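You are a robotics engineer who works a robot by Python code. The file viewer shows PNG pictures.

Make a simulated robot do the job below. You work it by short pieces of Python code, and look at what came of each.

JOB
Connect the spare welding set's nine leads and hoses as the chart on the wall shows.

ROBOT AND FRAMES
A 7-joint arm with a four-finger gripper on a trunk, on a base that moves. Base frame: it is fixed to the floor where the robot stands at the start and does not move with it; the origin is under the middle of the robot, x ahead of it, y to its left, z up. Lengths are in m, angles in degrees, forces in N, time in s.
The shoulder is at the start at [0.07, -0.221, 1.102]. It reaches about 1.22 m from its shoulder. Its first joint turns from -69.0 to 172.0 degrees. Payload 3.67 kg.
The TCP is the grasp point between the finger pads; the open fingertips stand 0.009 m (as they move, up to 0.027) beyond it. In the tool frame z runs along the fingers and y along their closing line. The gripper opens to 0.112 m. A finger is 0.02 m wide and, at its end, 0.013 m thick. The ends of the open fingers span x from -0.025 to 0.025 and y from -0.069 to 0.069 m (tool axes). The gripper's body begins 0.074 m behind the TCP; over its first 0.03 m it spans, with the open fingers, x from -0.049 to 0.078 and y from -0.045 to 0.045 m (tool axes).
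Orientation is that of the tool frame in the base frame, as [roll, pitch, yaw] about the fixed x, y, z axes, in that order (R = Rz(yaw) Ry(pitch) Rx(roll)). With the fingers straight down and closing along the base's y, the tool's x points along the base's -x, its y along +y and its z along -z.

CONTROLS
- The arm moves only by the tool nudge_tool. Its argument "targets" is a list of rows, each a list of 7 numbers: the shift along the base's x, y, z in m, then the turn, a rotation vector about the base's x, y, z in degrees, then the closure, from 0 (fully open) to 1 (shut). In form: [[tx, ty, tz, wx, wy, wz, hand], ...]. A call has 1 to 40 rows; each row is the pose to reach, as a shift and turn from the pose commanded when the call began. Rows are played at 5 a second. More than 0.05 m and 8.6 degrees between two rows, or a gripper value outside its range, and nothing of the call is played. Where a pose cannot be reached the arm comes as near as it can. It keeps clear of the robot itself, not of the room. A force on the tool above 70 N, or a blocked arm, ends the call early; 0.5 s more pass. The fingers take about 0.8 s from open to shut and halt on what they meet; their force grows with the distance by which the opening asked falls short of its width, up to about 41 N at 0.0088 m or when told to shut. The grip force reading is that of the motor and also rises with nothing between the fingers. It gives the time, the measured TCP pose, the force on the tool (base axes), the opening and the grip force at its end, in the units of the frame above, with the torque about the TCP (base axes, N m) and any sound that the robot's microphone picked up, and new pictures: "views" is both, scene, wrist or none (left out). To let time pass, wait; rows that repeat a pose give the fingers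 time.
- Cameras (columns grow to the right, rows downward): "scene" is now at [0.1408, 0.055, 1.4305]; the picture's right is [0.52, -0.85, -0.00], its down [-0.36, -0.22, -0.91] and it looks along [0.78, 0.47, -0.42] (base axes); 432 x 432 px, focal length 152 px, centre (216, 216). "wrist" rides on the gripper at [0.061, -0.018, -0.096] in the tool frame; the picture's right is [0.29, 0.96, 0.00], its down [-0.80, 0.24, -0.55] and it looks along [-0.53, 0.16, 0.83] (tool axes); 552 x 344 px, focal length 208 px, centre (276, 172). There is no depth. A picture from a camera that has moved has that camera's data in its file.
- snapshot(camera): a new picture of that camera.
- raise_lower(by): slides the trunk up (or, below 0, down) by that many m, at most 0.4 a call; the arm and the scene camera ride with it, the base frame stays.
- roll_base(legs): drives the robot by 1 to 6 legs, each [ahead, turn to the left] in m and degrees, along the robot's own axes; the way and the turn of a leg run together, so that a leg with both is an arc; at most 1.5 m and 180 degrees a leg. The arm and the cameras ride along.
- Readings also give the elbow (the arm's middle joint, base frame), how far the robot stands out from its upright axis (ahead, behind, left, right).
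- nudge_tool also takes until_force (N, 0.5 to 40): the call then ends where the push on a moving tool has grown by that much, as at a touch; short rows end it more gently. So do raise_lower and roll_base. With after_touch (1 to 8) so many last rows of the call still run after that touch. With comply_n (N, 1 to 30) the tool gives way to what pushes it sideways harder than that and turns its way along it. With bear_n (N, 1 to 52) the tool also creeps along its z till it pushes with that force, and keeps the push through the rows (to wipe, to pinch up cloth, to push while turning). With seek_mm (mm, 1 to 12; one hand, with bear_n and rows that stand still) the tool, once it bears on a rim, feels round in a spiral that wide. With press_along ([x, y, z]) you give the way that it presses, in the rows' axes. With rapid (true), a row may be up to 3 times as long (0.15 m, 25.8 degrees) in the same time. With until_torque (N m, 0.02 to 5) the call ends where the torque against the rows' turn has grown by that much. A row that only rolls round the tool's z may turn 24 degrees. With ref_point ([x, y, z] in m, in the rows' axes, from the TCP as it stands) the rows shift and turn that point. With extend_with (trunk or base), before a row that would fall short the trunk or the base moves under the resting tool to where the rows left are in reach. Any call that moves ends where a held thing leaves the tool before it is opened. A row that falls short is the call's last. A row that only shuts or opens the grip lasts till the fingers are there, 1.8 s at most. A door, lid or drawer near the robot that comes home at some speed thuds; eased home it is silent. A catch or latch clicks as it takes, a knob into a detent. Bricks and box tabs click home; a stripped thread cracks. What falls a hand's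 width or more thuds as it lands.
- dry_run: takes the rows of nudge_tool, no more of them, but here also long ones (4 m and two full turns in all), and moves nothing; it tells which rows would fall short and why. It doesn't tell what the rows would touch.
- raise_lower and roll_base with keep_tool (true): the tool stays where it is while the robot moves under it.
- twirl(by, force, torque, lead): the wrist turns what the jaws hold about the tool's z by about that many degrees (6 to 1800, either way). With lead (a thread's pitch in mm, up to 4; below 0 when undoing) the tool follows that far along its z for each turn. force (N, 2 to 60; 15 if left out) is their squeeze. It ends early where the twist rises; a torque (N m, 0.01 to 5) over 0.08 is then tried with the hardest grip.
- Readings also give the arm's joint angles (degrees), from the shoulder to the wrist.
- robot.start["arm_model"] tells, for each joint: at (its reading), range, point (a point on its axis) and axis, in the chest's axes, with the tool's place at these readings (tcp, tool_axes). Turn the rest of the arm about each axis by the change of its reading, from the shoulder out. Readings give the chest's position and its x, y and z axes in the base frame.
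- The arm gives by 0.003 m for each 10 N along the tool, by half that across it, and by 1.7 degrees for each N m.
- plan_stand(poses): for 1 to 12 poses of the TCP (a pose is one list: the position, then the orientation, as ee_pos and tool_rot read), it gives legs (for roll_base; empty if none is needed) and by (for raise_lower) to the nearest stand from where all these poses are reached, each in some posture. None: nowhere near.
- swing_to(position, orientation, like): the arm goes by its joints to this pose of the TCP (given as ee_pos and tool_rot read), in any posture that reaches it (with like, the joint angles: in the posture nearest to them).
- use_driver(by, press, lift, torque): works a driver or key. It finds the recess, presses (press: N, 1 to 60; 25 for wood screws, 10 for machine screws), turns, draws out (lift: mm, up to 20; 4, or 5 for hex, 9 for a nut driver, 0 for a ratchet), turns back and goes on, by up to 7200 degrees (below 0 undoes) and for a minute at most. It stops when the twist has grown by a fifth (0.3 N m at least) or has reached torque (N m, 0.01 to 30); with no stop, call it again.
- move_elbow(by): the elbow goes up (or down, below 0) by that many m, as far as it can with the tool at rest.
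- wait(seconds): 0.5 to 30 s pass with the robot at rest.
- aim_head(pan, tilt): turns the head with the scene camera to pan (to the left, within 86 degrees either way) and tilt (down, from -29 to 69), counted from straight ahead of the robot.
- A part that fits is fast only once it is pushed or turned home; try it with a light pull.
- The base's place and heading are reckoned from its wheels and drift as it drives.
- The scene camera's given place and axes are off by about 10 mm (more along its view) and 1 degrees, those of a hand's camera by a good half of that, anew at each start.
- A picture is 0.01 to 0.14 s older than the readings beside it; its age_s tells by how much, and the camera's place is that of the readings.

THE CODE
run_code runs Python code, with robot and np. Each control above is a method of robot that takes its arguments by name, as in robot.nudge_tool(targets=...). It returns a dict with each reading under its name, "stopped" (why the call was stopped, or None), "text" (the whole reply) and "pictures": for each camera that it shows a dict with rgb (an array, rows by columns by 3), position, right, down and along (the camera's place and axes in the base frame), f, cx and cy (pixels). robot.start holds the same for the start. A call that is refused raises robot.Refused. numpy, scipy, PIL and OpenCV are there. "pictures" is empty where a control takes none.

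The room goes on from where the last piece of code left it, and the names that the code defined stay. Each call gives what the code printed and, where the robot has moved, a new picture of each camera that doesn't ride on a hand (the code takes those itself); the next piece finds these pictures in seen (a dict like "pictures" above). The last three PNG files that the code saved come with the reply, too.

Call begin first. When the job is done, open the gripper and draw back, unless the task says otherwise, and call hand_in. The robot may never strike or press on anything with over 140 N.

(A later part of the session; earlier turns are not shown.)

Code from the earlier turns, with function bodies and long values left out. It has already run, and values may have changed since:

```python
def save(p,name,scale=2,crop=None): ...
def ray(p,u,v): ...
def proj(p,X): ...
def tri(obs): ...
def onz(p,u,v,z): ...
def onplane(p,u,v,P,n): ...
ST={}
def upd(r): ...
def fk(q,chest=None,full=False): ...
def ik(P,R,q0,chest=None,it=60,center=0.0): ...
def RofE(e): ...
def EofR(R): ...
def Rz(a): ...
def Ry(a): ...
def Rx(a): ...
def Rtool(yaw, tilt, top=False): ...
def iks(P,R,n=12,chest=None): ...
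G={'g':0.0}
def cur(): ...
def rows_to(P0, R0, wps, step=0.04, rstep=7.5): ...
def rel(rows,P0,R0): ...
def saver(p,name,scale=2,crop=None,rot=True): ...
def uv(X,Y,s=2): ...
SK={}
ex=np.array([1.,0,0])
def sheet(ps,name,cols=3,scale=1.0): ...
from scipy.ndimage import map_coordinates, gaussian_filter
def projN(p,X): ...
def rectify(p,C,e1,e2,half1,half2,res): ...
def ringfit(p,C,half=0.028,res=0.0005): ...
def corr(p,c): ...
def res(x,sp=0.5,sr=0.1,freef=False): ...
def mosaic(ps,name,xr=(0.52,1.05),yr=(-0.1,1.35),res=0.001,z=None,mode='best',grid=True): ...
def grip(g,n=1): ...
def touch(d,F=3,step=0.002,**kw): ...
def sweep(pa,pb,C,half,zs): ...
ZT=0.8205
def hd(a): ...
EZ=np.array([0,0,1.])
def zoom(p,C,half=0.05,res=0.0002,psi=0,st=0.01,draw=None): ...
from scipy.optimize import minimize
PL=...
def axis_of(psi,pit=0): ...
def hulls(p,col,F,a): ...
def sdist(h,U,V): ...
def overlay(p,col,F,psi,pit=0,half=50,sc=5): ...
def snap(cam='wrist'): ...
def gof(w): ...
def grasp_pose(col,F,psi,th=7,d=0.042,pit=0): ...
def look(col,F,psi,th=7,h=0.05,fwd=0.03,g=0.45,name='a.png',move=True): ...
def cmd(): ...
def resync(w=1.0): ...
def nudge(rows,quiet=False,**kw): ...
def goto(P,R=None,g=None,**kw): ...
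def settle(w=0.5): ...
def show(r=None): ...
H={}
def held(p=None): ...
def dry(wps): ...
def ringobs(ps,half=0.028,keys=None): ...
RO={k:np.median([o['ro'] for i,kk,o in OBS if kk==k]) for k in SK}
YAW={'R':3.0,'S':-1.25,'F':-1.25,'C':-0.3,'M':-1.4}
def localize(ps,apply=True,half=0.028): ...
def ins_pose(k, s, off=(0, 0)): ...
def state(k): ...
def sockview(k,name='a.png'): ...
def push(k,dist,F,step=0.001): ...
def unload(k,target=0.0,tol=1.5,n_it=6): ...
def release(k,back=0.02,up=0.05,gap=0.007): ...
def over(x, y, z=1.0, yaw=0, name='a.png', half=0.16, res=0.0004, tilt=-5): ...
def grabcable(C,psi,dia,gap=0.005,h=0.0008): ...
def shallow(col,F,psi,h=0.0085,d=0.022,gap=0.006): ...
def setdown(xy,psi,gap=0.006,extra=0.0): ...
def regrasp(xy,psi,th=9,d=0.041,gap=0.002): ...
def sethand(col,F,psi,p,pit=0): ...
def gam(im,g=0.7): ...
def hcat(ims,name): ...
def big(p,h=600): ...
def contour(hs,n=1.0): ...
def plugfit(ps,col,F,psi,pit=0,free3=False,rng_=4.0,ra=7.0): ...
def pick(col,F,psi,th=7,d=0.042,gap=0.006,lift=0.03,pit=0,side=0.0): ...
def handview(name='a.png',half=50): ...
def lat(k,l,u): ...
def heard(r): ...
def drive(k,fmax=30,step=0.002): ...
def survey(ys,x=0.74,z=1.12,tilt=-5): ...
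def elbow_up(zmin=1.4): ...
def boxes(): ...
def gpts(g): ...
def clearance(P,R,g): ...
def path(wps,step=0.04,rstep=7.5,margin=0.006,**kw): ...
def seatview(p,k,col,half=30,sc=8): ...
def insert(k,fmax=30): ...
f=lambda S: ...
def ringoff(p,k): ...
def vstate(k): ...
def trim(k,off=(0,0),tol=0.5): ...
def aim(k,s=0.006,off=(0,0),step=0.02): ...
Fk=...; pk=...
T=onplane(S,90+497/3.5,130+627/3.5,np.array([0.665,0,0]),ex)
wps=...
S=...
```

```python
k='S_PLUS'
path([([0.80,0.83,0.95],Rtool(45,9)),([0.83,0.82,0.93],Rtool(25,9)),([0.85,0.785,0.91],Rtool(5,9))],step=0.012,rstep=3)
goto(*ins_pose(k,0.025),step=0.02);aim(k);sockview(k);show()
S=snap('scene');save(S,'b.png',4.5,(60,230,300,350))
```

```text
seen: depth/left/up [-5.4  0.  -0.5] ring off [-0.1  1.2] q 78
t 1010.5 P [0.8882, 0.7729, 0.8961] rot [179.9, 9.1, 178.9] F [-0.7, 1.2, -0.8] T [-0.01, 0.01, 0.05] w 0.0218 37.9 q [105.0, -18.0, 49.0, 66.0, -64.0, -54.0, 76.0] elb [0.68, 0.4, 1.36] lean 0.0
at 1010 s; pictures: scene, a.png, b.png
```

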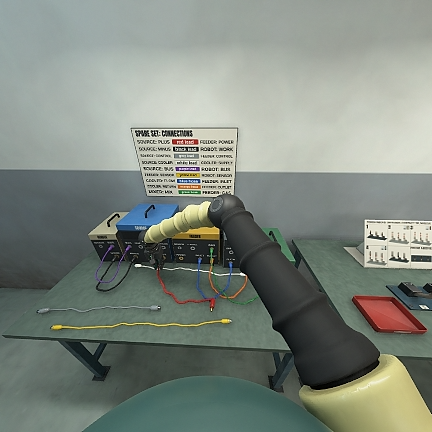

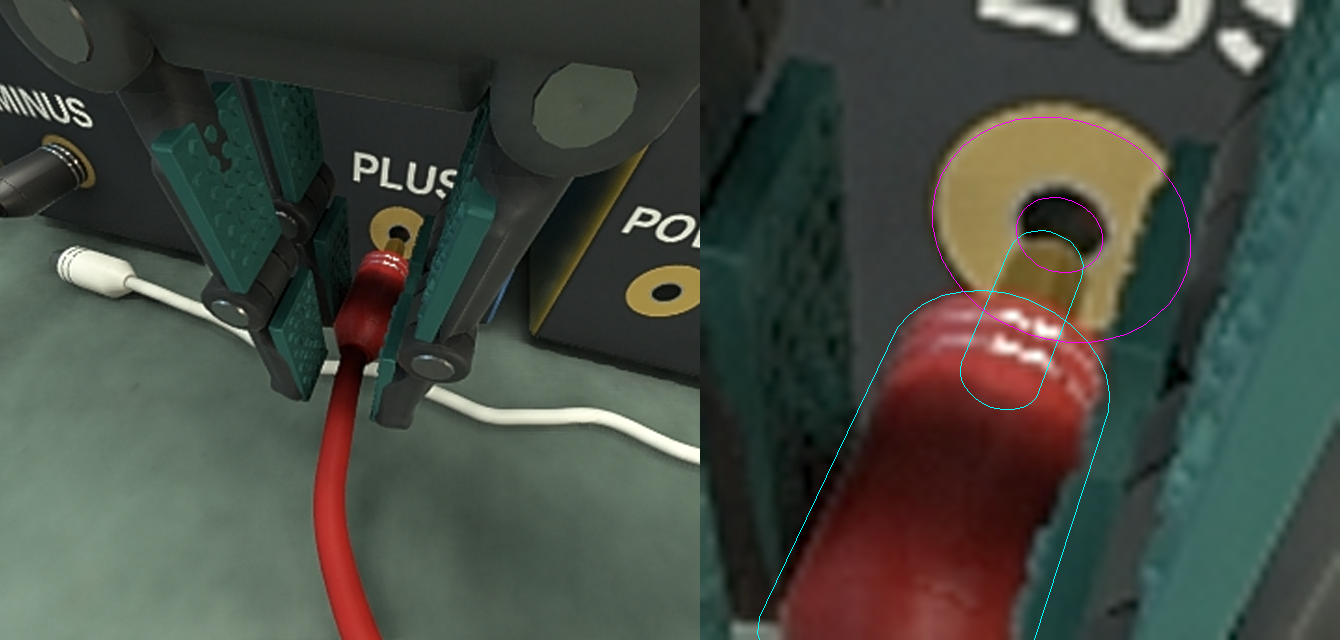

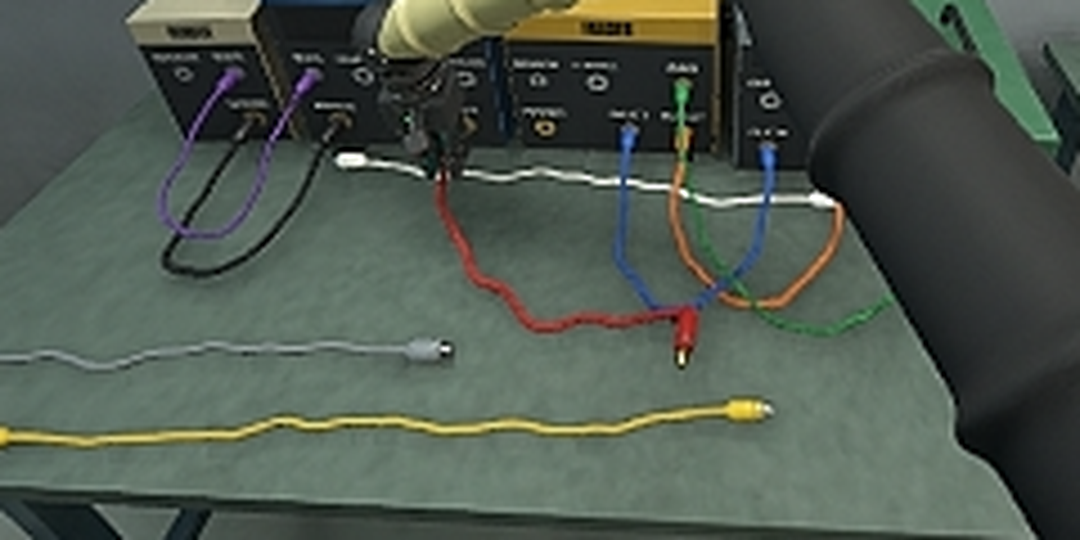

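```python
lat(k,0,0.0006)
ok=insert(k);print(ok);sockview(k,'b.png')
if ok:
    release(k,gap=0.006);path([([0.80,0.72,1.02],Rtool(0,5)),([0.70,0.55,1.02],Rtool(0,0))]);p=over(0.665,0.47,z=1.0,yaw=0,half=0.12,res=0.0003);show()
    goto([0.67,0.50,0.98],Rtool(-80,15));settle();p2=snap();saver(p2,'c.png',1.8)
```

```text
!! stopped in row 14: the force on the tool changed by as much as was asked; the commanded pose now lies on the row's line, as far along as the tool got
tip depth/left/up mm [ 3.3 -0.1  1.1] of 20.0 F [-1.2  0.1 -0.6] T [-0.04, 0.02, 0.0] w 0.0218
  3.3:5(-2,-0)   3.3:11(-3,1)   3.4:16(-1,2)   4.3:18(-2,-1)   4.3:23(-2,0)   4.5:28(-3,2)   4.5:32(-3,0) 
tip depth/left/up mm [ 3.4 -1.6  3.3] of 20.0 F [-0.7 -0.5 -1.2] T [0.0, 0.02, 0.05] w 0.0218
False
at 1022 s; pictures: scene, b.png
```

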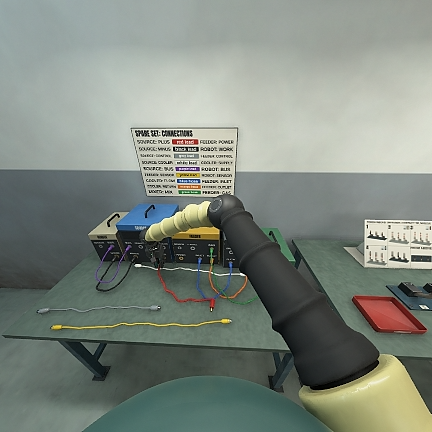

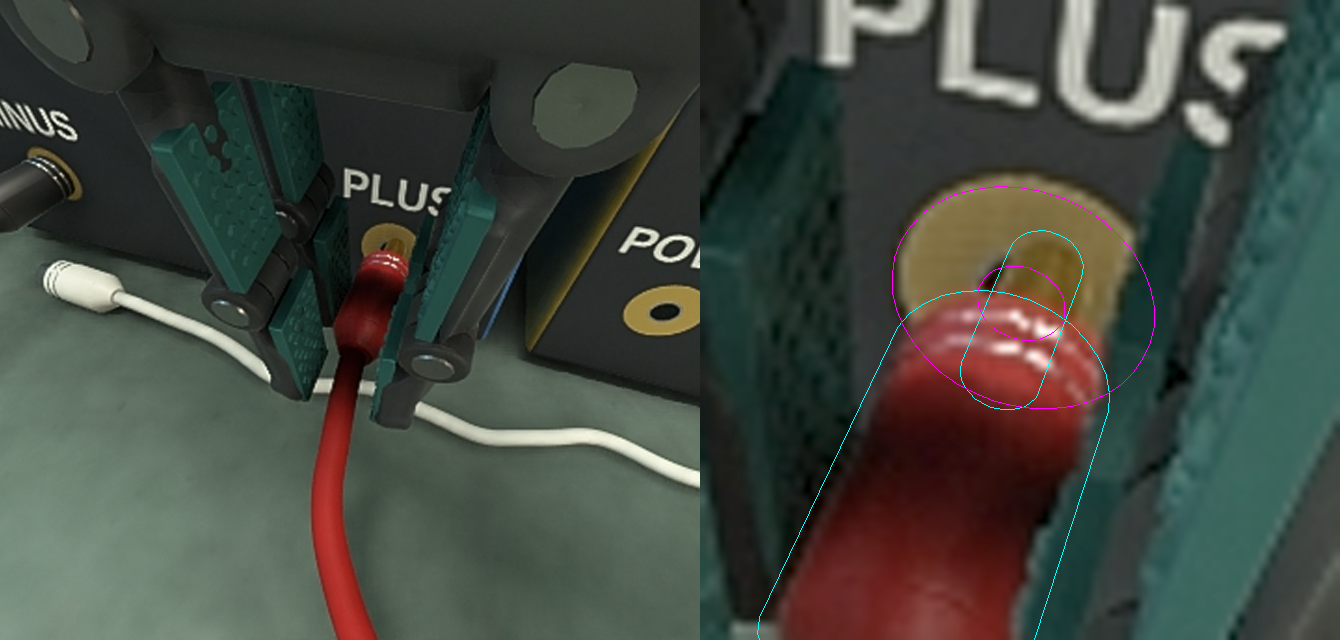

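```python
P,R=cmd();goto(P-hd(YAW['S'])*0.02,R,step=0.01);settle();LP=[snap()]
goto(P-hd(YAW['S'])*0.07+[0,-0.04,0.05],R,step=0.02);settle();LP.append(snap())
goto(P-hd(YAW['S'])*0.08+[0,0.03,0.06],Rz(10)@R,step=0.02);settle();LP.append(snap())
for i,kk,o in ringobs(LP): print(i,kk,((o['X']-SK[kk])*1e3).round(1),round(o['ro']-RO[kk],2))
localize(LP,False)
goto(*ins_pose(k,0.025),step=0.02);settle()
```

```text
0 F_POWER [0.  1.  0.3] 0.03
1 F_CONTROL [0.  1.6 0.5] -0.08
2 F_POWER [0.  1.6 1.2] 0.02
2 F_SENSOR [0.  1.4 0.4] 0.02
obs [(0, 'F_POWER'), (1, 'F_CONTROL'), (2, 'F_POWER'), (2, 'F_SENSOR')]
shift mm,deg [ 1.4   0.48 -0.19  0.32] +- [0.69 0.49 0.34 0.73] rms 0.05058195375931357
at 1030 s; pictures: scene
```

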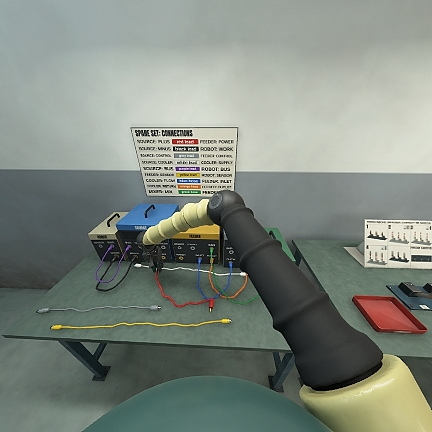

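```python
def ringoff(p,k):
    yaw=YAW[k[0]];l=hd(yaw+90);n=hd(yaw);t=np.radians(np.linspace(-25,105,50))
    I=np.asarray(p['rgb']).astype(np.float32);I=gaussian_filter(0.8*I[...,0]+0.2*I[...,1],0.5)
    e=np.cos(t)[:,None]*l+np.sin(t)[:,None]*EZ
    def sc(x):
        C=SK[k]+l*x[0]/1e3+n*x[1]/1e3;v=[]
        for dr in(-0.7,0.7):
            u,w,_=projN(p,C+e*(RO[k]+dr)/1e3);v.append(map_coordinates(I,[w-0.5,u-0.5],order=1))
        return -np.mean(v[0]-v[1])
    c=min(([a,b] for a in np.arange(-4,4.1,0.5) for b in np.arange(-5,5.1,0.5)),key=sc)
    o=minimize(sc,c,method='Nelder-Mead',options=dict(initial_simplex=np.array([c,np.add(c,[0.3,0]),np.add(c,[0,0.3])]),xatol=0.02))
    return o.x,-o.fun
def vstate(k):
    p=snap();x,q=ringoff(p,k);F,psi,pit=held(p);yaw=YAW[k[0]];lp=PL[H['col']][5]/1e3
    T=F+axis_of(psi,pit)*lp-SK[k];s=np.array([T@hd(yaw)-x[1]/1e3,T@hd(yaw+90)-x[0]/1e3-0.0004,T[2]])*1e3
    G['dx']=x[1];print('seen: depth/left/up',s.round(1),'ring off l,n',x.round(1),'q',round(q));return s,q
def trim(k,off=(0,-0.0005),tol=0.5):
    for i in range(3):
        s,q=vstate(k);e=np.array(off)*1e3-s[1:]
        if (abs(e[0])<tol and abs(e[1])<0.8) or q<15 or i==2:break
        lat(k,0.8*e[0]/1e3,0.5*e[1]/1e3);settle(0)
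    return s
def aim(k,s=0.006,off=(0,-0.0005),step=0.02):
    P,R=ins_pose(k,s,off);goto(P,R,step=step);settle();snap();resync(0.4);goto(P,R);settle(0);return trim(k,off)
def insert(k,fmax=27):
    lp=PL[H['col']][5];s=push(k,0.006+lp/2e3,5)
    ok=False
    if s[0]-G['dx']<4.5:
        ok=drive(k,8,0.0015);s=state(k)
        if s[0]-G['dx']<4.5 and not ok: print('ON THE RIM');unload(k);return False
    ok=ok or drive(k,fmax)
    if ok:
        unload(k,-17,tol=3,n_it=3);unload(k,5.0,n_it=6)
    unload(k)
    return ok
aim(k)
ok=insert(k);print(ok);sockview(k,'b.png')
if ok:
    release(k,gap=0.006);path([([0.80,0.72,1.02],Rtool(0,5)),([0.70,0.55,1.02],Rtool(0,0))]);p=over(0.665,0.47,z=1.0,yaw=0,half=0.12,res=0.0003);show()
    goto([0.67,0.50,0.98],Rtool(-80,15));settle();p2=snap();saver(p2,'c.png',1.8)
```

```text
seen: depth/left/up [-8.  -0.2  0.2] ring off l,n [-0.8  2.7] q 76
tip depth/left/up mm [ 9.   0.6 -0.7] of 20.0 F [-2.4  2.3 -1.6] T [0.04, 0.07, 0.19] w 0.0218
  10.6:4(2,-2)   12.4:4(2,-1)   14.5:3(1,-2)   14.9:5(2,-2)   15.3:8(1,-2)   15.9:11(0,-1)   17.9:14(-1,-1)   20.5:12(-1,-1)   22.5:14(-2,-1) heard: snap   22.6:18(-3,-0) 
tip depth/left/up mm [22.6  0.5 -1. ] of 20.0 F [-18.   -3.1  -0.1] T [-0.06, 0.35, 0.01] w 0.0218
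tip depth/left/up mm [22.6  0.6 -0.8] of 20.0 F [ 4.5  1.4 -2.9] T [0.03, 0.07, 0.16] w 0.0218
tip depth/left/up mm [22.6  0.6 -0.8] of 20.0 F [ 1.4  0.1 -1.2] T [0.03, 0.1, 0.1] w 0.0218
True
t 1051.5 P [0.6952, 0.4705, 0.9998] rot [179.8, -4.9, 179.8] F [-0.4, -0.1, -0.5] T [-0.01, 0.01, -0.01] w 0.1118 0.1 q [125.0, 15.0, 47.0, 118.0, -62.0, -50.0, 79.0] elb [0.63, 0.1, 1.53] lean 0.0
at 1055 s; pictures: scene, b.png, a.png, c.png
```

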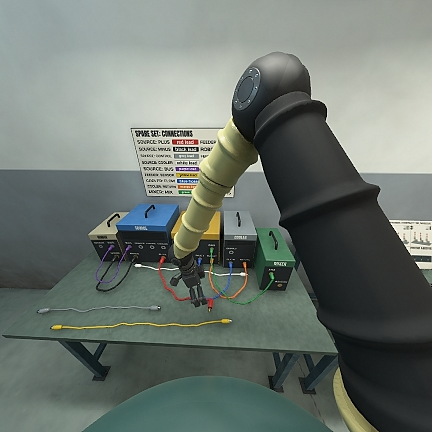

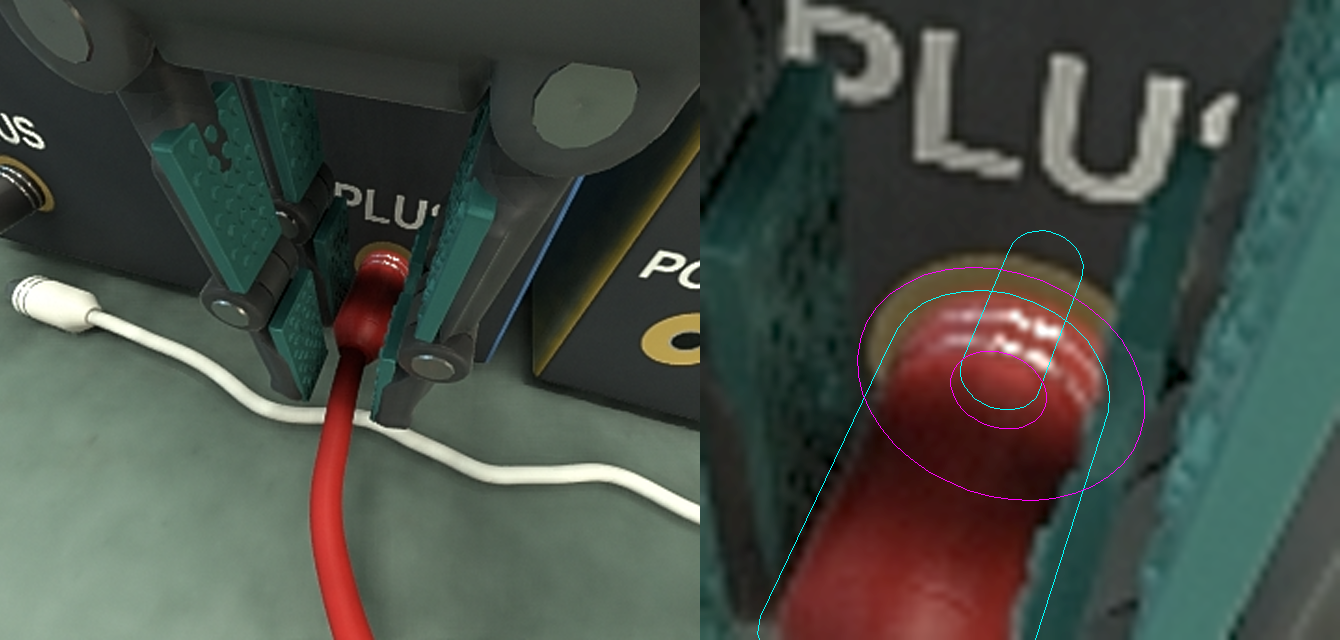

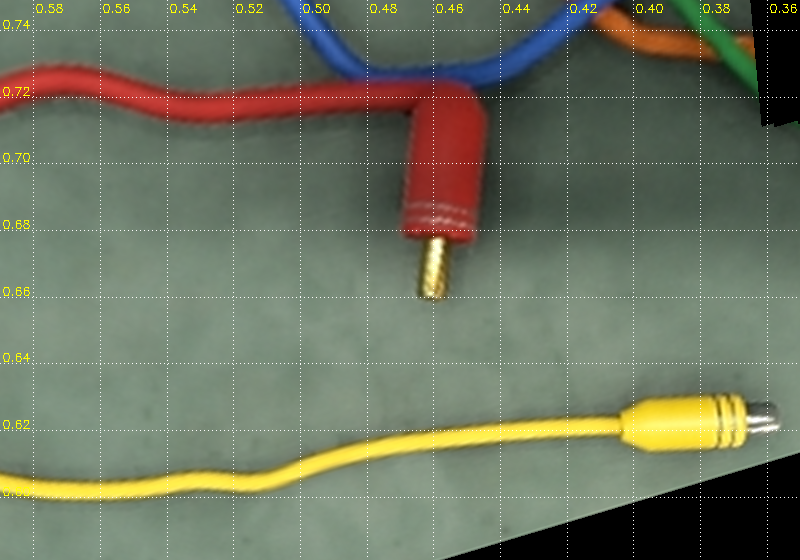

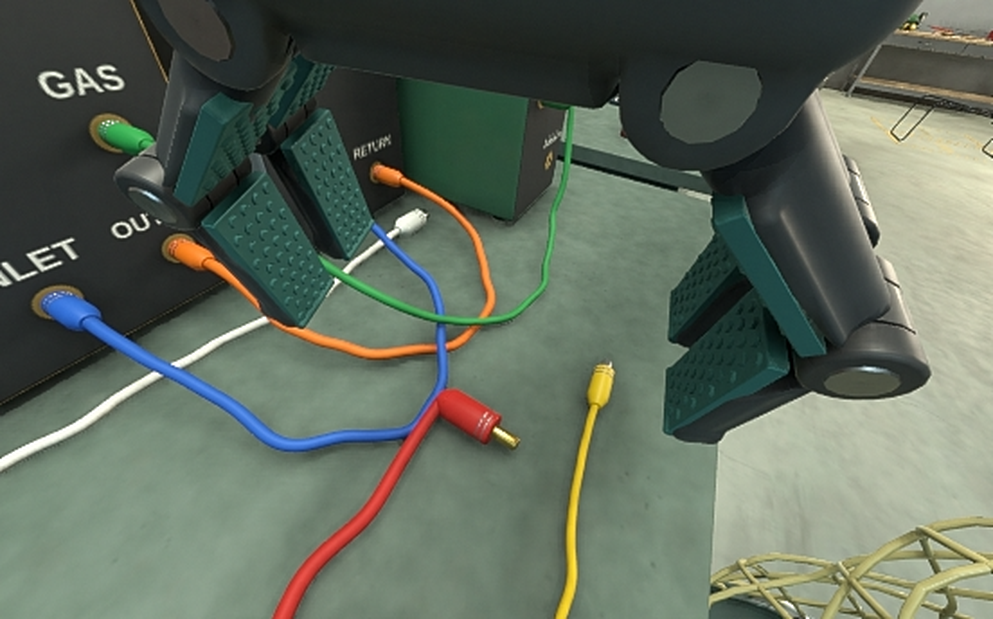

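```python
tip=tri([(p,*proj(p,np.array([0.6595,0.4605,ZT+0.008]))),(p2,*uv(518,444,1.8))]);tail=tri([(p,*proj(p,np.array([0.722,0.457,ZT+0.008]))),(p2,*uv(440,398,1.8))]);print(tip,tail)
a=tip[0]-tail[0];a/=np.linalg.norm(a);F0=tip[0]-a*0.02
o=plugfit([p,p2],'red',F0,np.degrees(np.arctan2(a[1],a[0])),np.degrees(np.arcsin(a[2])),free3=True);print(o)
hcat([overlay(q,'red',*o,half=40,sc=6) for q in(p,p2)],'a.png')
```

```text
(array([0.6579, 0.4602, 0.8346]), [0.0011, 0.0011]) (array([0.7185, 0.4567, 0.8372]), [0.0009, 0.0009])
fit (array([ 0.5,  2. , -3.9, -4.5,  9.9]), np.float64(0.75))
(array([0.6775, 0.4587, 0.8349]), np.float64(172.76648313048207), np.float64(7.462209419170202))
at 1055 s; pictures: a.png
```

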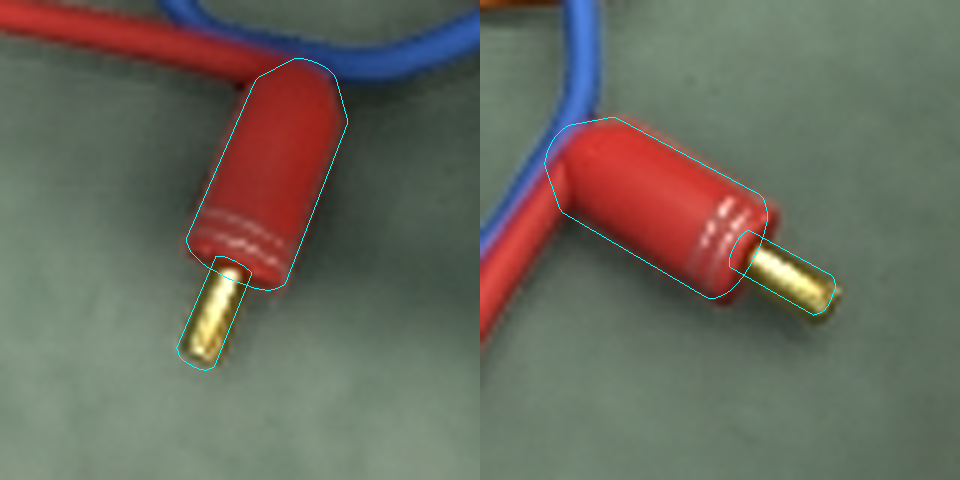

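```python
Fk=np.array([0.6765,0.459,ZT+0.011])
goto([0.686,0.459,0.93],Rtool(-5,0),0.65)
if shallow('red',Fk,-5,h=0.002,d=-0.008,gap=0.006):
    goto(cmd()[0]+EZ*0.02,step=0.01)
    R=Rtool(52,0);P=np.array([0.665,0.465,ZT+0.0115])-R@H['F']
    goto(P+EZ*0.02,R,step=0.01,rstep=5);goto(P,R,step=0.002,until_force=3,quiet=True);settle(0)
    grip(gof(0.034));robot.wait(seconds=1);goto(cmd()[0]+EZ*0.05,step=0.012)
    goto([0.68,0.48,0.98],Rtool(0,0));p=over(0.67,0.50,z=0.98,yaw=-90,half=0.12,res=0.0003);show()
```

```text
down dz -0.9 False [-0.9, 0.2, 0.3]
w 0.0218 17.1
t 1080.4 P [0.6699, 0.4698, 0.9803] rot [179.8, -4.8, 90.0] F [0.5, 1.0, 0.0] T [0.04, 0.0, -0.02] w 0.1119 0.1 q [140.0, -4.0, 29.0, 124.0, -37.0, -19.0, 151.0] elb [0.56, 0.26, 1.63] lean 0.0002
at 1080 s; pictures: scene, a.png
```

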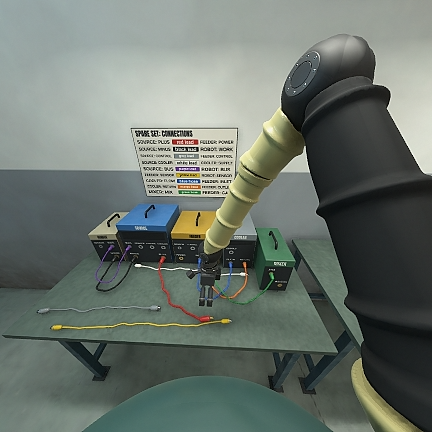

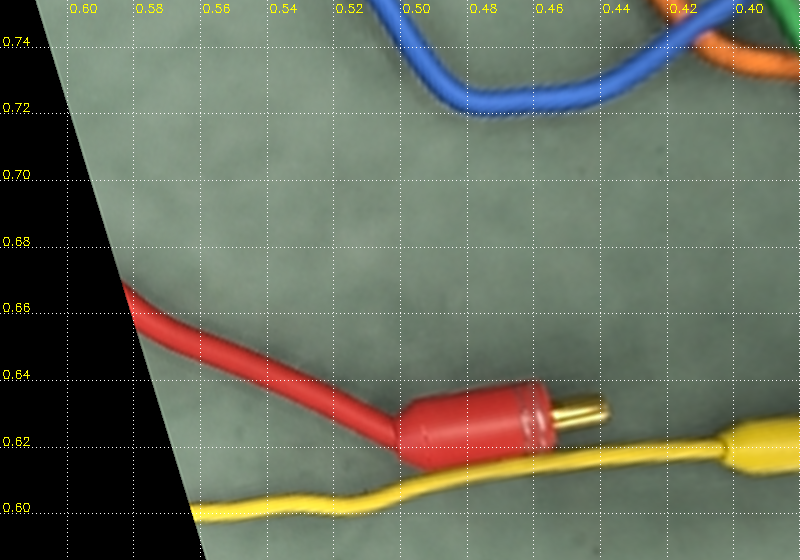

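```python
def pickhigh(col,F,psi,th,d,gap,h):
    P,R=grasp_pose(col,F,psi,th,d);P=P+EZ*(0.0002+h);g=gof(2*PL[col][0]/1e3+2*gap)
    goto(P+EZ*0.035,R,g);goto(P+EZ*0.02,R,g);settle();snap();resync(0.5);zs=[]
    r=goto(P,R,g,step=0.0015,until_force=3.0,quiet=True);settle(0);p0=snap();zs.append(p0['P'][2])
    print('down: stopped',bool(r['stopped']),'dz mm',round((zs[0]-P[2])*1e3,1),'F',ST['force'])
    if zs[0]-P[2]>0.002: print('HIGH CONTACT, not closing');return False
    nudge([[0,0,0,0,0,0,gof(2*PL[col][0]/1e3-0.002)]]);grip(1.0);settle(0);p=snap();G['gp']=p
    q=dict(p);q['P']=p['P'].copy();q['P'][2]=0.35*p['P'][2]+0.35*zs[0]+0.3*P[2]
    sethand(col,F,psi,q);goto(cmd()[0]+EZ*0.03,step=0.01);settle();show();return True
Fk,pk=look('red',(0.630,0.455),-80,th=5,name='b.png')
if G['fit'][1]>0.5 and pickhigh('red',Fk,pk,5,0.046,0.0095,0.005): handview()
```

```text
fit (array([-2.4,  0. , -1.1]), np.float64(0.74))
red [0.6292 0.4573 0.8315] -81.1
down: stopped False dz mm 17.0 F [-0.7, 0.0, 1.0]
HIGH CONTACT, not closing
at 1086 s; pictures: scene, b.png
```

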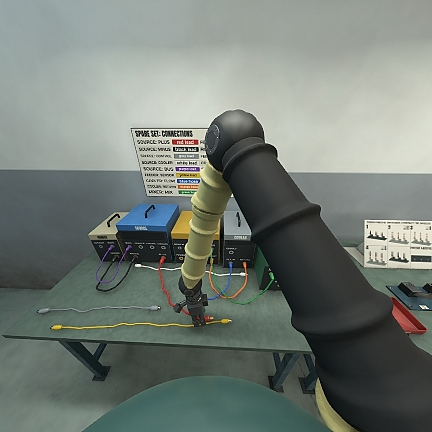

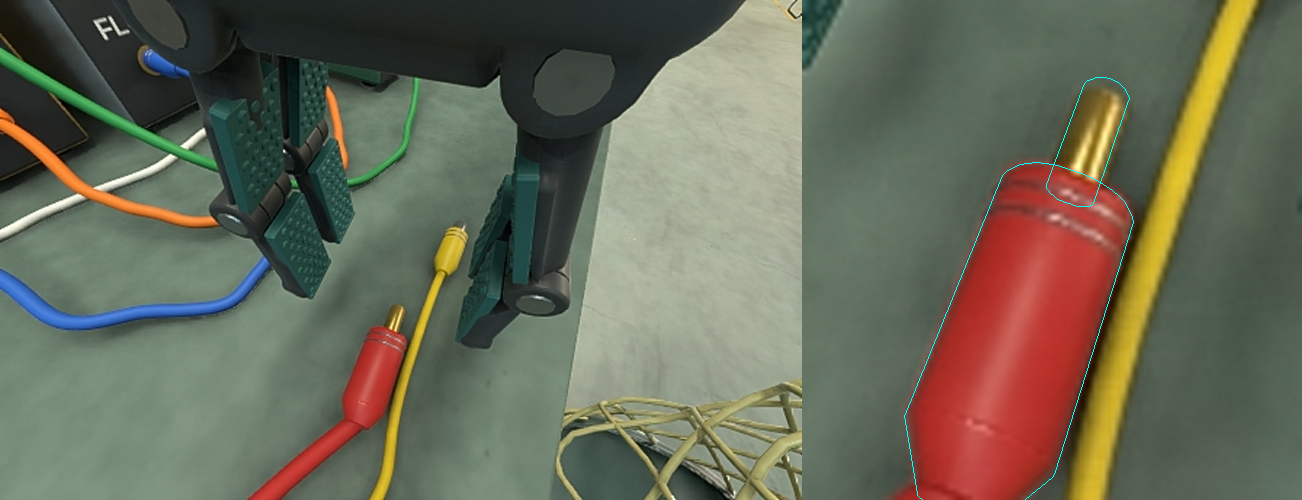

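```python
show();print(cmd()[0],cur()[0]);print(ST['text'])
P,R=grasp_pose('red',Fk,pk,5,0.046);print(P)
P0,R0=cur();print(robot.dry_run(targets=[[0,0,-0.008,0,0,0,G['g']],[0,0,-0.017,0,0,0,G['g']]])['text'])
```

```text
t 1085.9 P [0.62, 0.5034, 0.8716] rot [180.0, 5.3, 98.9] F [-0.7, 0.0, 1.0] T [-0.01, 0.0, 0.02] w 0.0404 0.1 q [131.0, -18.0, 30.0, 122.0, -59.0, -18.0, 173.0] elb [0.58, 0.39, 1.55] lean 0.0001
[0.6221 0.5028 0.8546] [0.62   0.5034 0.8716]
time: 1085.9
ee_pos: [0.6198, 0.5038, 0.8715]
tool_rot: [180.0, 5.3, 98.9]
force: [-0.7, 0.0, 1.0]
mean force: [-0.17, -0.35, -0.11]
torque: [-0.01, 0.0, 0.02]
grip_width: 0.0404
gripper_force: 0.1
joint angles: [131.2, -18.4, 29.5, 121.9, -58.6, -18.5, 172.9]
elbow: [0.5845, 0.3914, 1.5529]
trunk travel left (down, up): [-0.704, 0.136]
robot x, y, heading: [0.1267, 0.428, 1.2]
stands out: [0.567, 0.28, 0.3, 0.306]
chest position: [0.1258, 0.4223, 1.2564]
chest axes: [[0.9998, 0.021, -0.0002], [-0.021, 0.9998, 0.0001], [0.0002, 0.0, 1.0]]
head pan, tilt: [0.0, 30.0]
[0.6221 0.5028 0.8494]
would fall short: row 1, 2 (row 1: the arm would meet the robot's body; short by 0.008 m and 0.0 degrees; another posture of the arm reaches the last pose; with extend_with the robot looks for a place from which the rows are in reach)
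at 1086 s; pictures: scene
```

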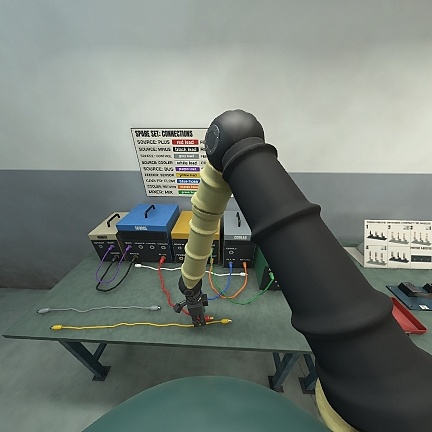

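```python
resync();goto(cmd()[0]+EZ*0.05,step=0.015)
r=upd(robot.raise_lower(by=-0.14,keep_tool=True));print(r['stopped']);settle(1);show()
P,R=grasp_pose('red',Fk,pk,5,0.046)
if dry([(P,R)]):
    Fk,pk=look('red',Fk,pk,th=5,name='b.png')
    if G['fit'][1]>0.5 and pickhigh('red',Fk,pk,5,0.046,0.0095,0.005): handview()
```

```text
None
t 1090.4 P [0.6214, 0.5032, 0.9206] rot [180.0, 5.3, 98.9] F [-0.2, 0.2, 0.4] T [0.02, -0.03, 0.01] w 0.0404 0.1 q [144.0, -0.0, 44.0, 125.0, -48.0, -40.0, 161.0] elb [0.53, 0.24, 1.52] lean 0.0002
every row is in reach
fit (array([ 0.2, -0.2,  0.1]), np.float64(0.74))
red [0.6291 0.4571 0.8315] -81.0
down: stopped True dz mm 4.3 F [-0.5, 1.2, 2.0]
HIGH CONTACT, not closing
at 1097 s; pictures: scene, b.png
```

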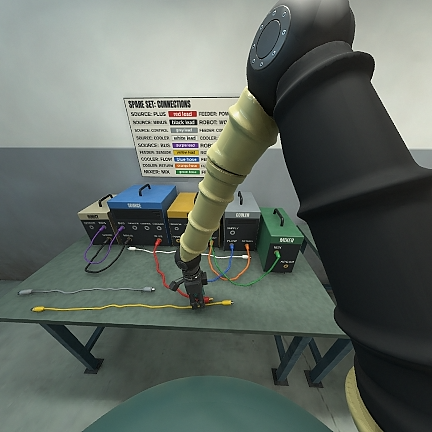

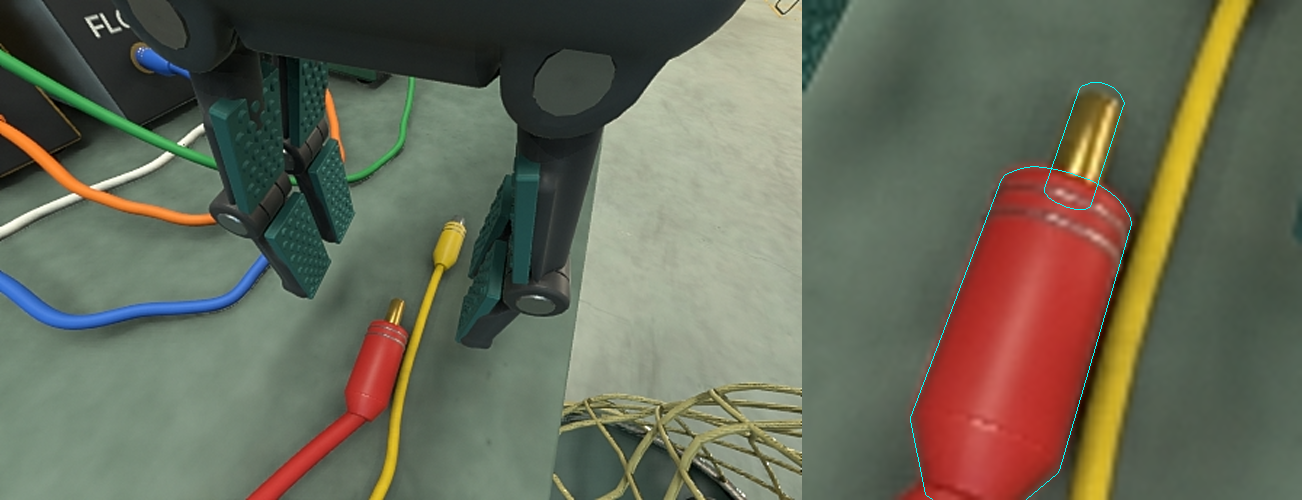

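```python
p=snap();saver(p,'a.png',4,(150,80,400,320));show()
```

```text
t 1097.4 P [0.6218, 0.5018, 0.8591] rot [-179.9, 4.8, 98.8] F [-0.5, 1.2, 2.0] T [0.07, -0.03, 0.0] w 0.0405 0.4 q [144.0, -11.0, 36.0, 125.0, -39.0, -27.0, 154.0] elb [0.52, 0.33, 1.51] lean 0.0001
at 1097 s; pictures: a.png
```

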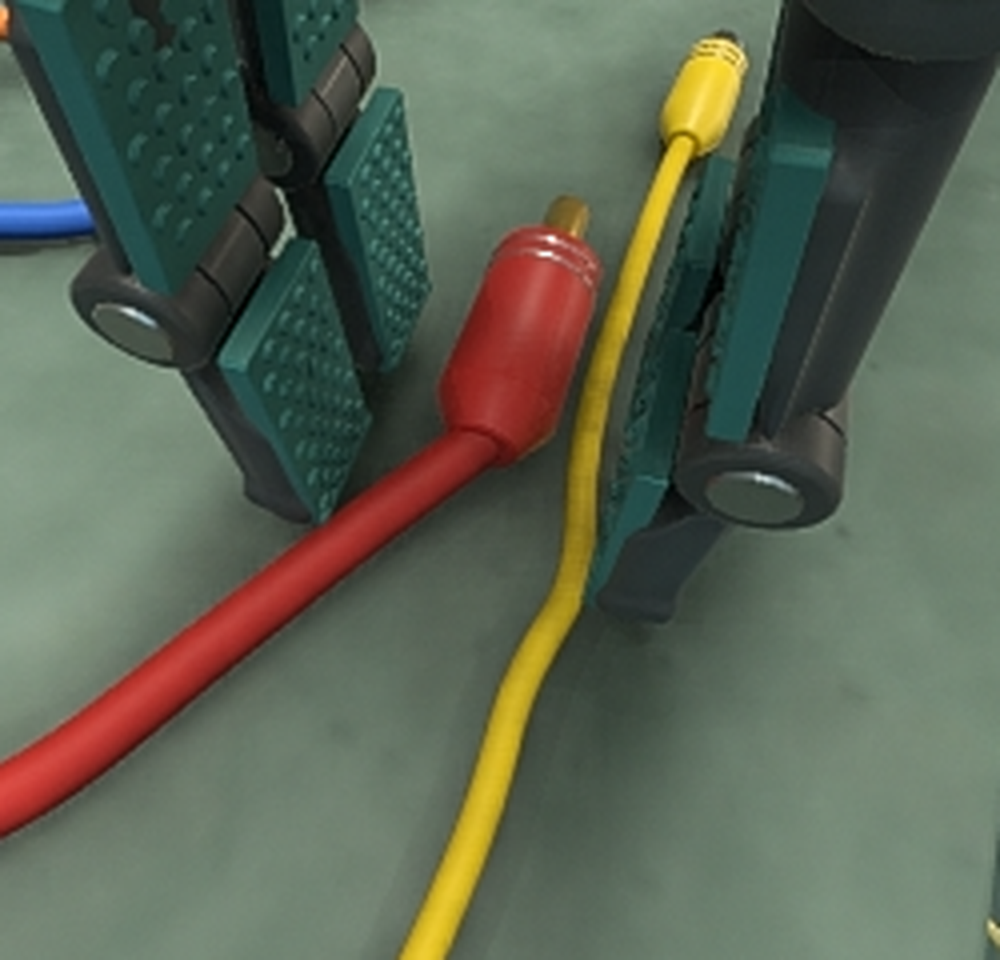

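```python
P,R=cmd();L=hd(pk+90);g=gof(0.056)
goto(P+EZ*0.003,R,g);grip(g)
P1,R1=grasp_pose('red',Fk,pk,2,0.036);P1=P1+EZ*0.0065
goto(P1+EZ*0.004+L*0.006,R1,step=0.005,rstep=2)
r=goto(P1+L*0.006,R1,step=0.0012,until_force=3)
r=goto(P1+L*0.042,R1,step=0.003,until_force=5);settle(0);p=snap();show()
saver(p,'a.png',3,(130,80,420,330))
```

```text
t 1103.9 P [0.6653, 0.4984, 0.8544] rot [179.6, 2.1, 99.3] F [-0.5, -0.6, 0.1] T [-0.05, 0.03, 0.0] w 0.0557 0.2 q [141.0, -7.0, 34.0, 121.0, -41.0, -28.0, 150.0] elb [0.55, 0.29, 1.49] lean 0.0002
at 1104 s; pictures: scene, a.png
```

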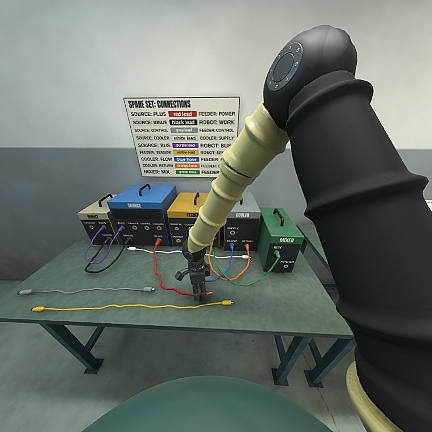

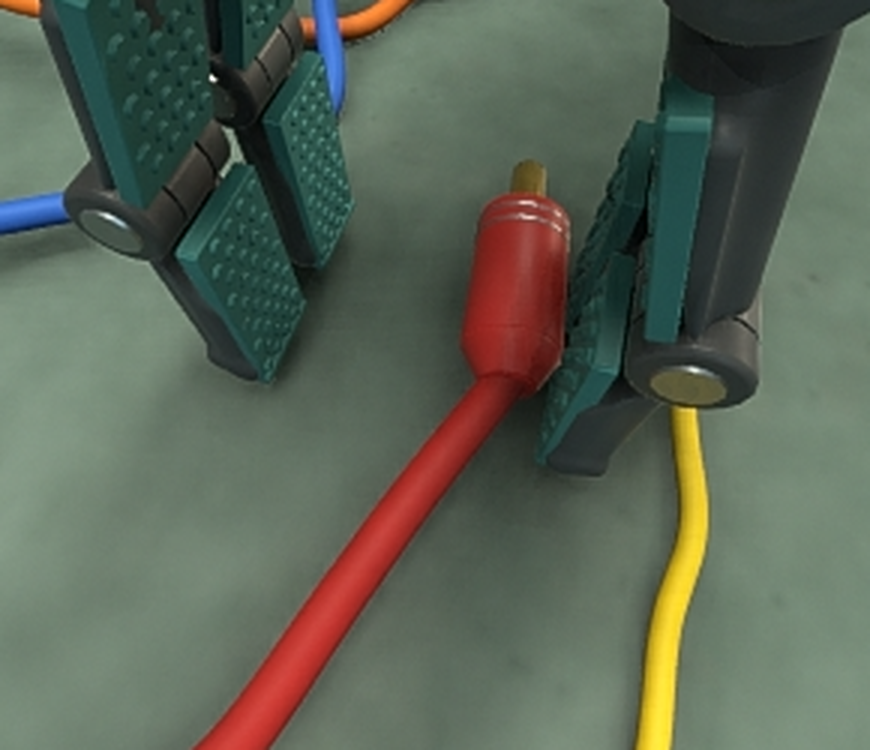

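```python
Fc=Fk+L*0.042
P2,R2=grasp_pose('red',Fc,pk,9,0.039)
goto(P2+EZ*0.004,R2,step=0.003,rstep=2)
r=goto(P2+EZ*0.0012,R2,step=0.001,until_force=3)
for w in(0.045,0.035,0.026):grip(gof(w))
settle(0);p=snap();show()
o=plugfit([p],'red',Fc,pk,rng_=5);print(o,(o[0]-p['P'])@hd(pk),(o[0]-p['P'])@L)
hcat([gam(big(p,500),0.8),gam(overlay(p,'red',*o),0.8)],'a.png')
```

```text
t 1108.4 P [0.6655, 0.5017, 0.8518] rot [179.9, 9.0, 99.3] F [0.0, -0.6, 0.1] T [-0.02, 0.0, 0.0] w 0.0258 0.4 q [142.0, -12.0, 34.0, 120.0, -39.0, -32.0, 152.0] elb [0.53, 0.34, 1.49] lean 0.0001
fit (array([ 1.2, -0.9,  8.7]), np.float64(0.65))
(array([0.6733, 0.4631, 0.8315]), np.float64(-72.28010078211247), np.float64(0.0)) 0.039346181849880826 0.0016607318873371182
at 1108 s; pictures: scene, a.png
```

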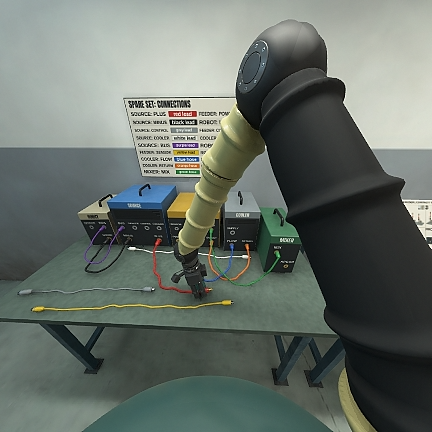

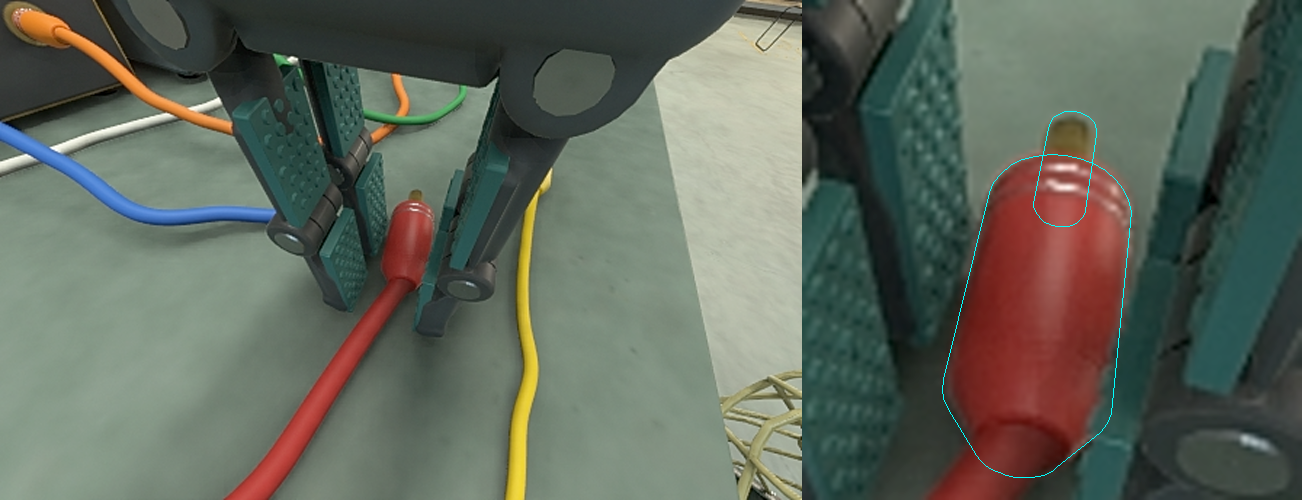

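```python
P,R=cmd();goto(P-hd(pk)*0.002,R)
grip(gof(0.02));grip(1.0);settle(0);p=snap()
F0=p['P']+hd(pk)*0.041;F0[2]=ZT+0.011
o=plugfit([p],'red',F0,pk,rng_=3,ra=2);dd=(o[0]-p['P'])@hd(pk);print(o,dd,ST['grip_width'])
hcat([gam(overlay(p,'red',*o),0.8)],'b.png')
F0=p['P']+hd(pk)*dd;F0[2]=ZT+0.011;sethand('red',F0,pk,p)
if 0.038<dd<0.046:
    k='F_POWER'
    goto(cmd()[0]+EZ*0.04,step=0.01)
    path([([0.72,0.55,0.93],Rtool(-70,9)),([0.79,0.60,0.93],Rtool(-30,9)),([0.85,0.645,0.91],Rtool(-4,9))],step=0.02)
    goto(*ins_pose(k,0.025),step=0.02);aim(k);sockview(k);show()
```

```text
fit (array([-2.4,  1.1, -2.7]), np.float64(0.55))
(array([0.6712, 0.4648, 0.8315]), np.float64(-83.66543050635829), np.float64(0.0)) 0.0385741692612172 0.0216
in hand [-0.0349  0.      0.0261] [-0.9878  0.      0.1559]
seen: depth/left/up [-6.4  0.3 -0. ] ring off l,n [0.2 2.2] q 69
t 1119.5 P [0.8916, 0.6582, 0.8962] rot [179.9, 9.1, 179.2] F [-0.2, -0.2, -0.8] T [-0.04, -0.01, -0.02] w 0.0216 38.4 q [120.0, -5.0, 49.0, 83.0, -58.0, -54.0, 72.0] elb [0.66, 0.28, 1.35] lean 0.0001
at 1120 s; pictures: scene, b.png, a.png
```

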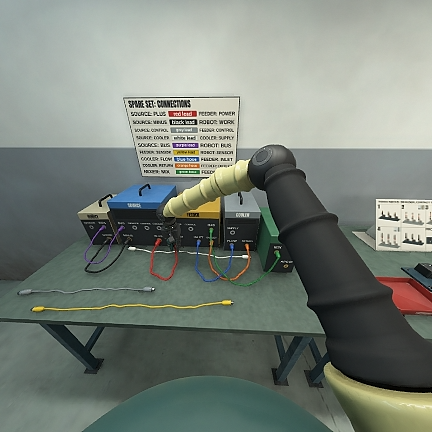

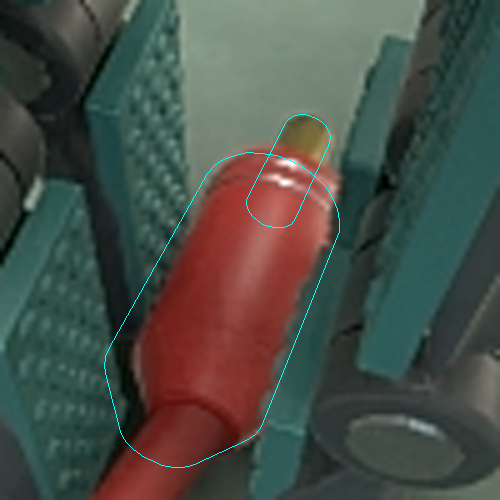

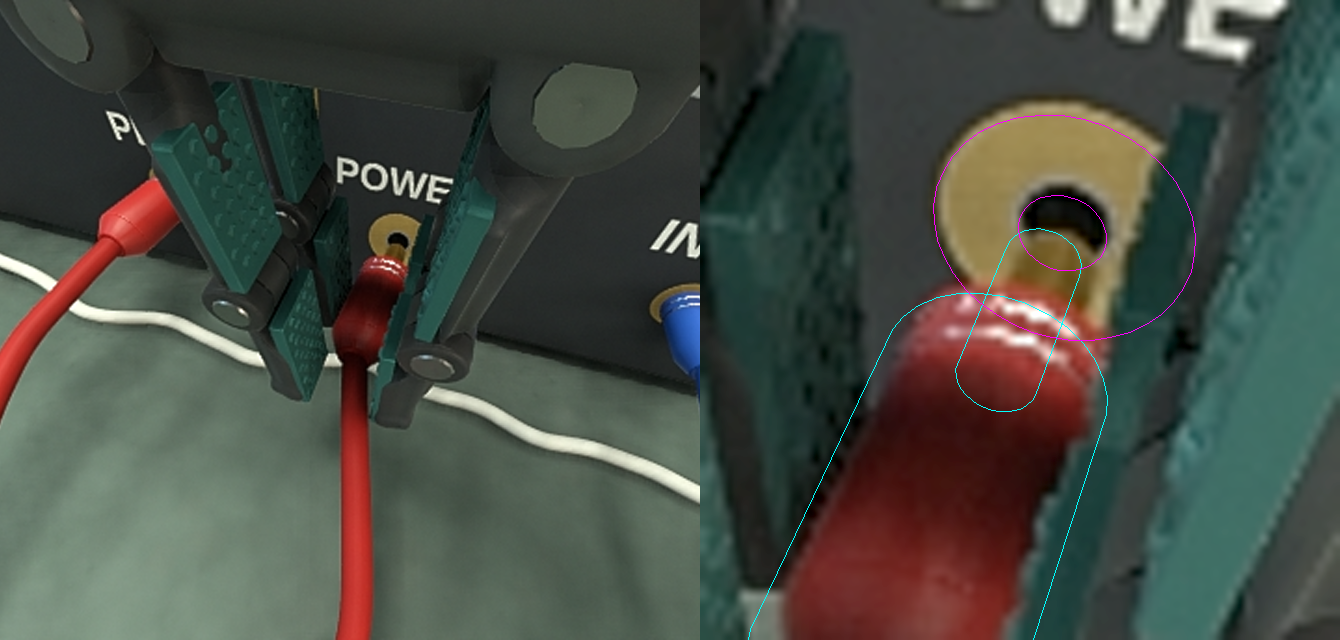

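```python
lat(k,0.0003,-0.0003)
ok=insert(k);print(ok);sockview(k,'b.png')
if ok:
    release(k,gap=0.006);goto([0.80,0.66,1.05],Rtool(0,0))
    TS=survey([0.80,0.55],x=0.72,z=1.1);mosaic(TS,'a.png',yr=(0.1,1.33));show()
```

```text
!! stopped in row 15: the force on the tool changed by as much as was asked; the commanded pose now lies on the row's line, as far along as the tool got
tip depth/left/up mm [7.7 1.4 0.3] of 20.0 F [-1.3  0.9 -1.2] T [0.04, -0.02, 0.08] w 0.0216
  7.9:4(2,-0)   10.3:4(0,1)   11.7:4(-1,1)   11.7:6(-2,2)   13.9:9(-0,2)   14.3:13(-2,1)   14.3:16(1,2)   18.0:13(0,1) heard: snap   19.8:14(-0,2) 
tip depth/left/up mm [19.8  0.6  1. ] of 20.0 F [-16.6   0.9   2. ] T [0.05, 0.21, 0.04] w 0.0216
tip depth/left/up mm [19.8  0.5  1.1] of 20.0 F [ 5.3  1.8 -2.3] T [0.04, 0.03, 0.07] w 0.0216
tip depth/left/up mm [19.8  0.6  1.1] of 20.0 F [ 0.7  0.6 -1.9] T [-0.02, 0.05, 0.06] w 0.0216
True
t 1140.5 P [0.7203, 0.5493, 1.1009] rot [-179.8, -5.2, 179.7] F [-0.3, 0.2, 0.7] T [-0.04, -0.01, -0.01] w 0.1117 0.1 q [136.0, 13.0, 61.0, 104.0, -42.0, -71.0, 70.0] elb [0.57, 0.12, 1.47] lean -0.0001
at 1140 s; pictures: scene, b.png, a.png
```

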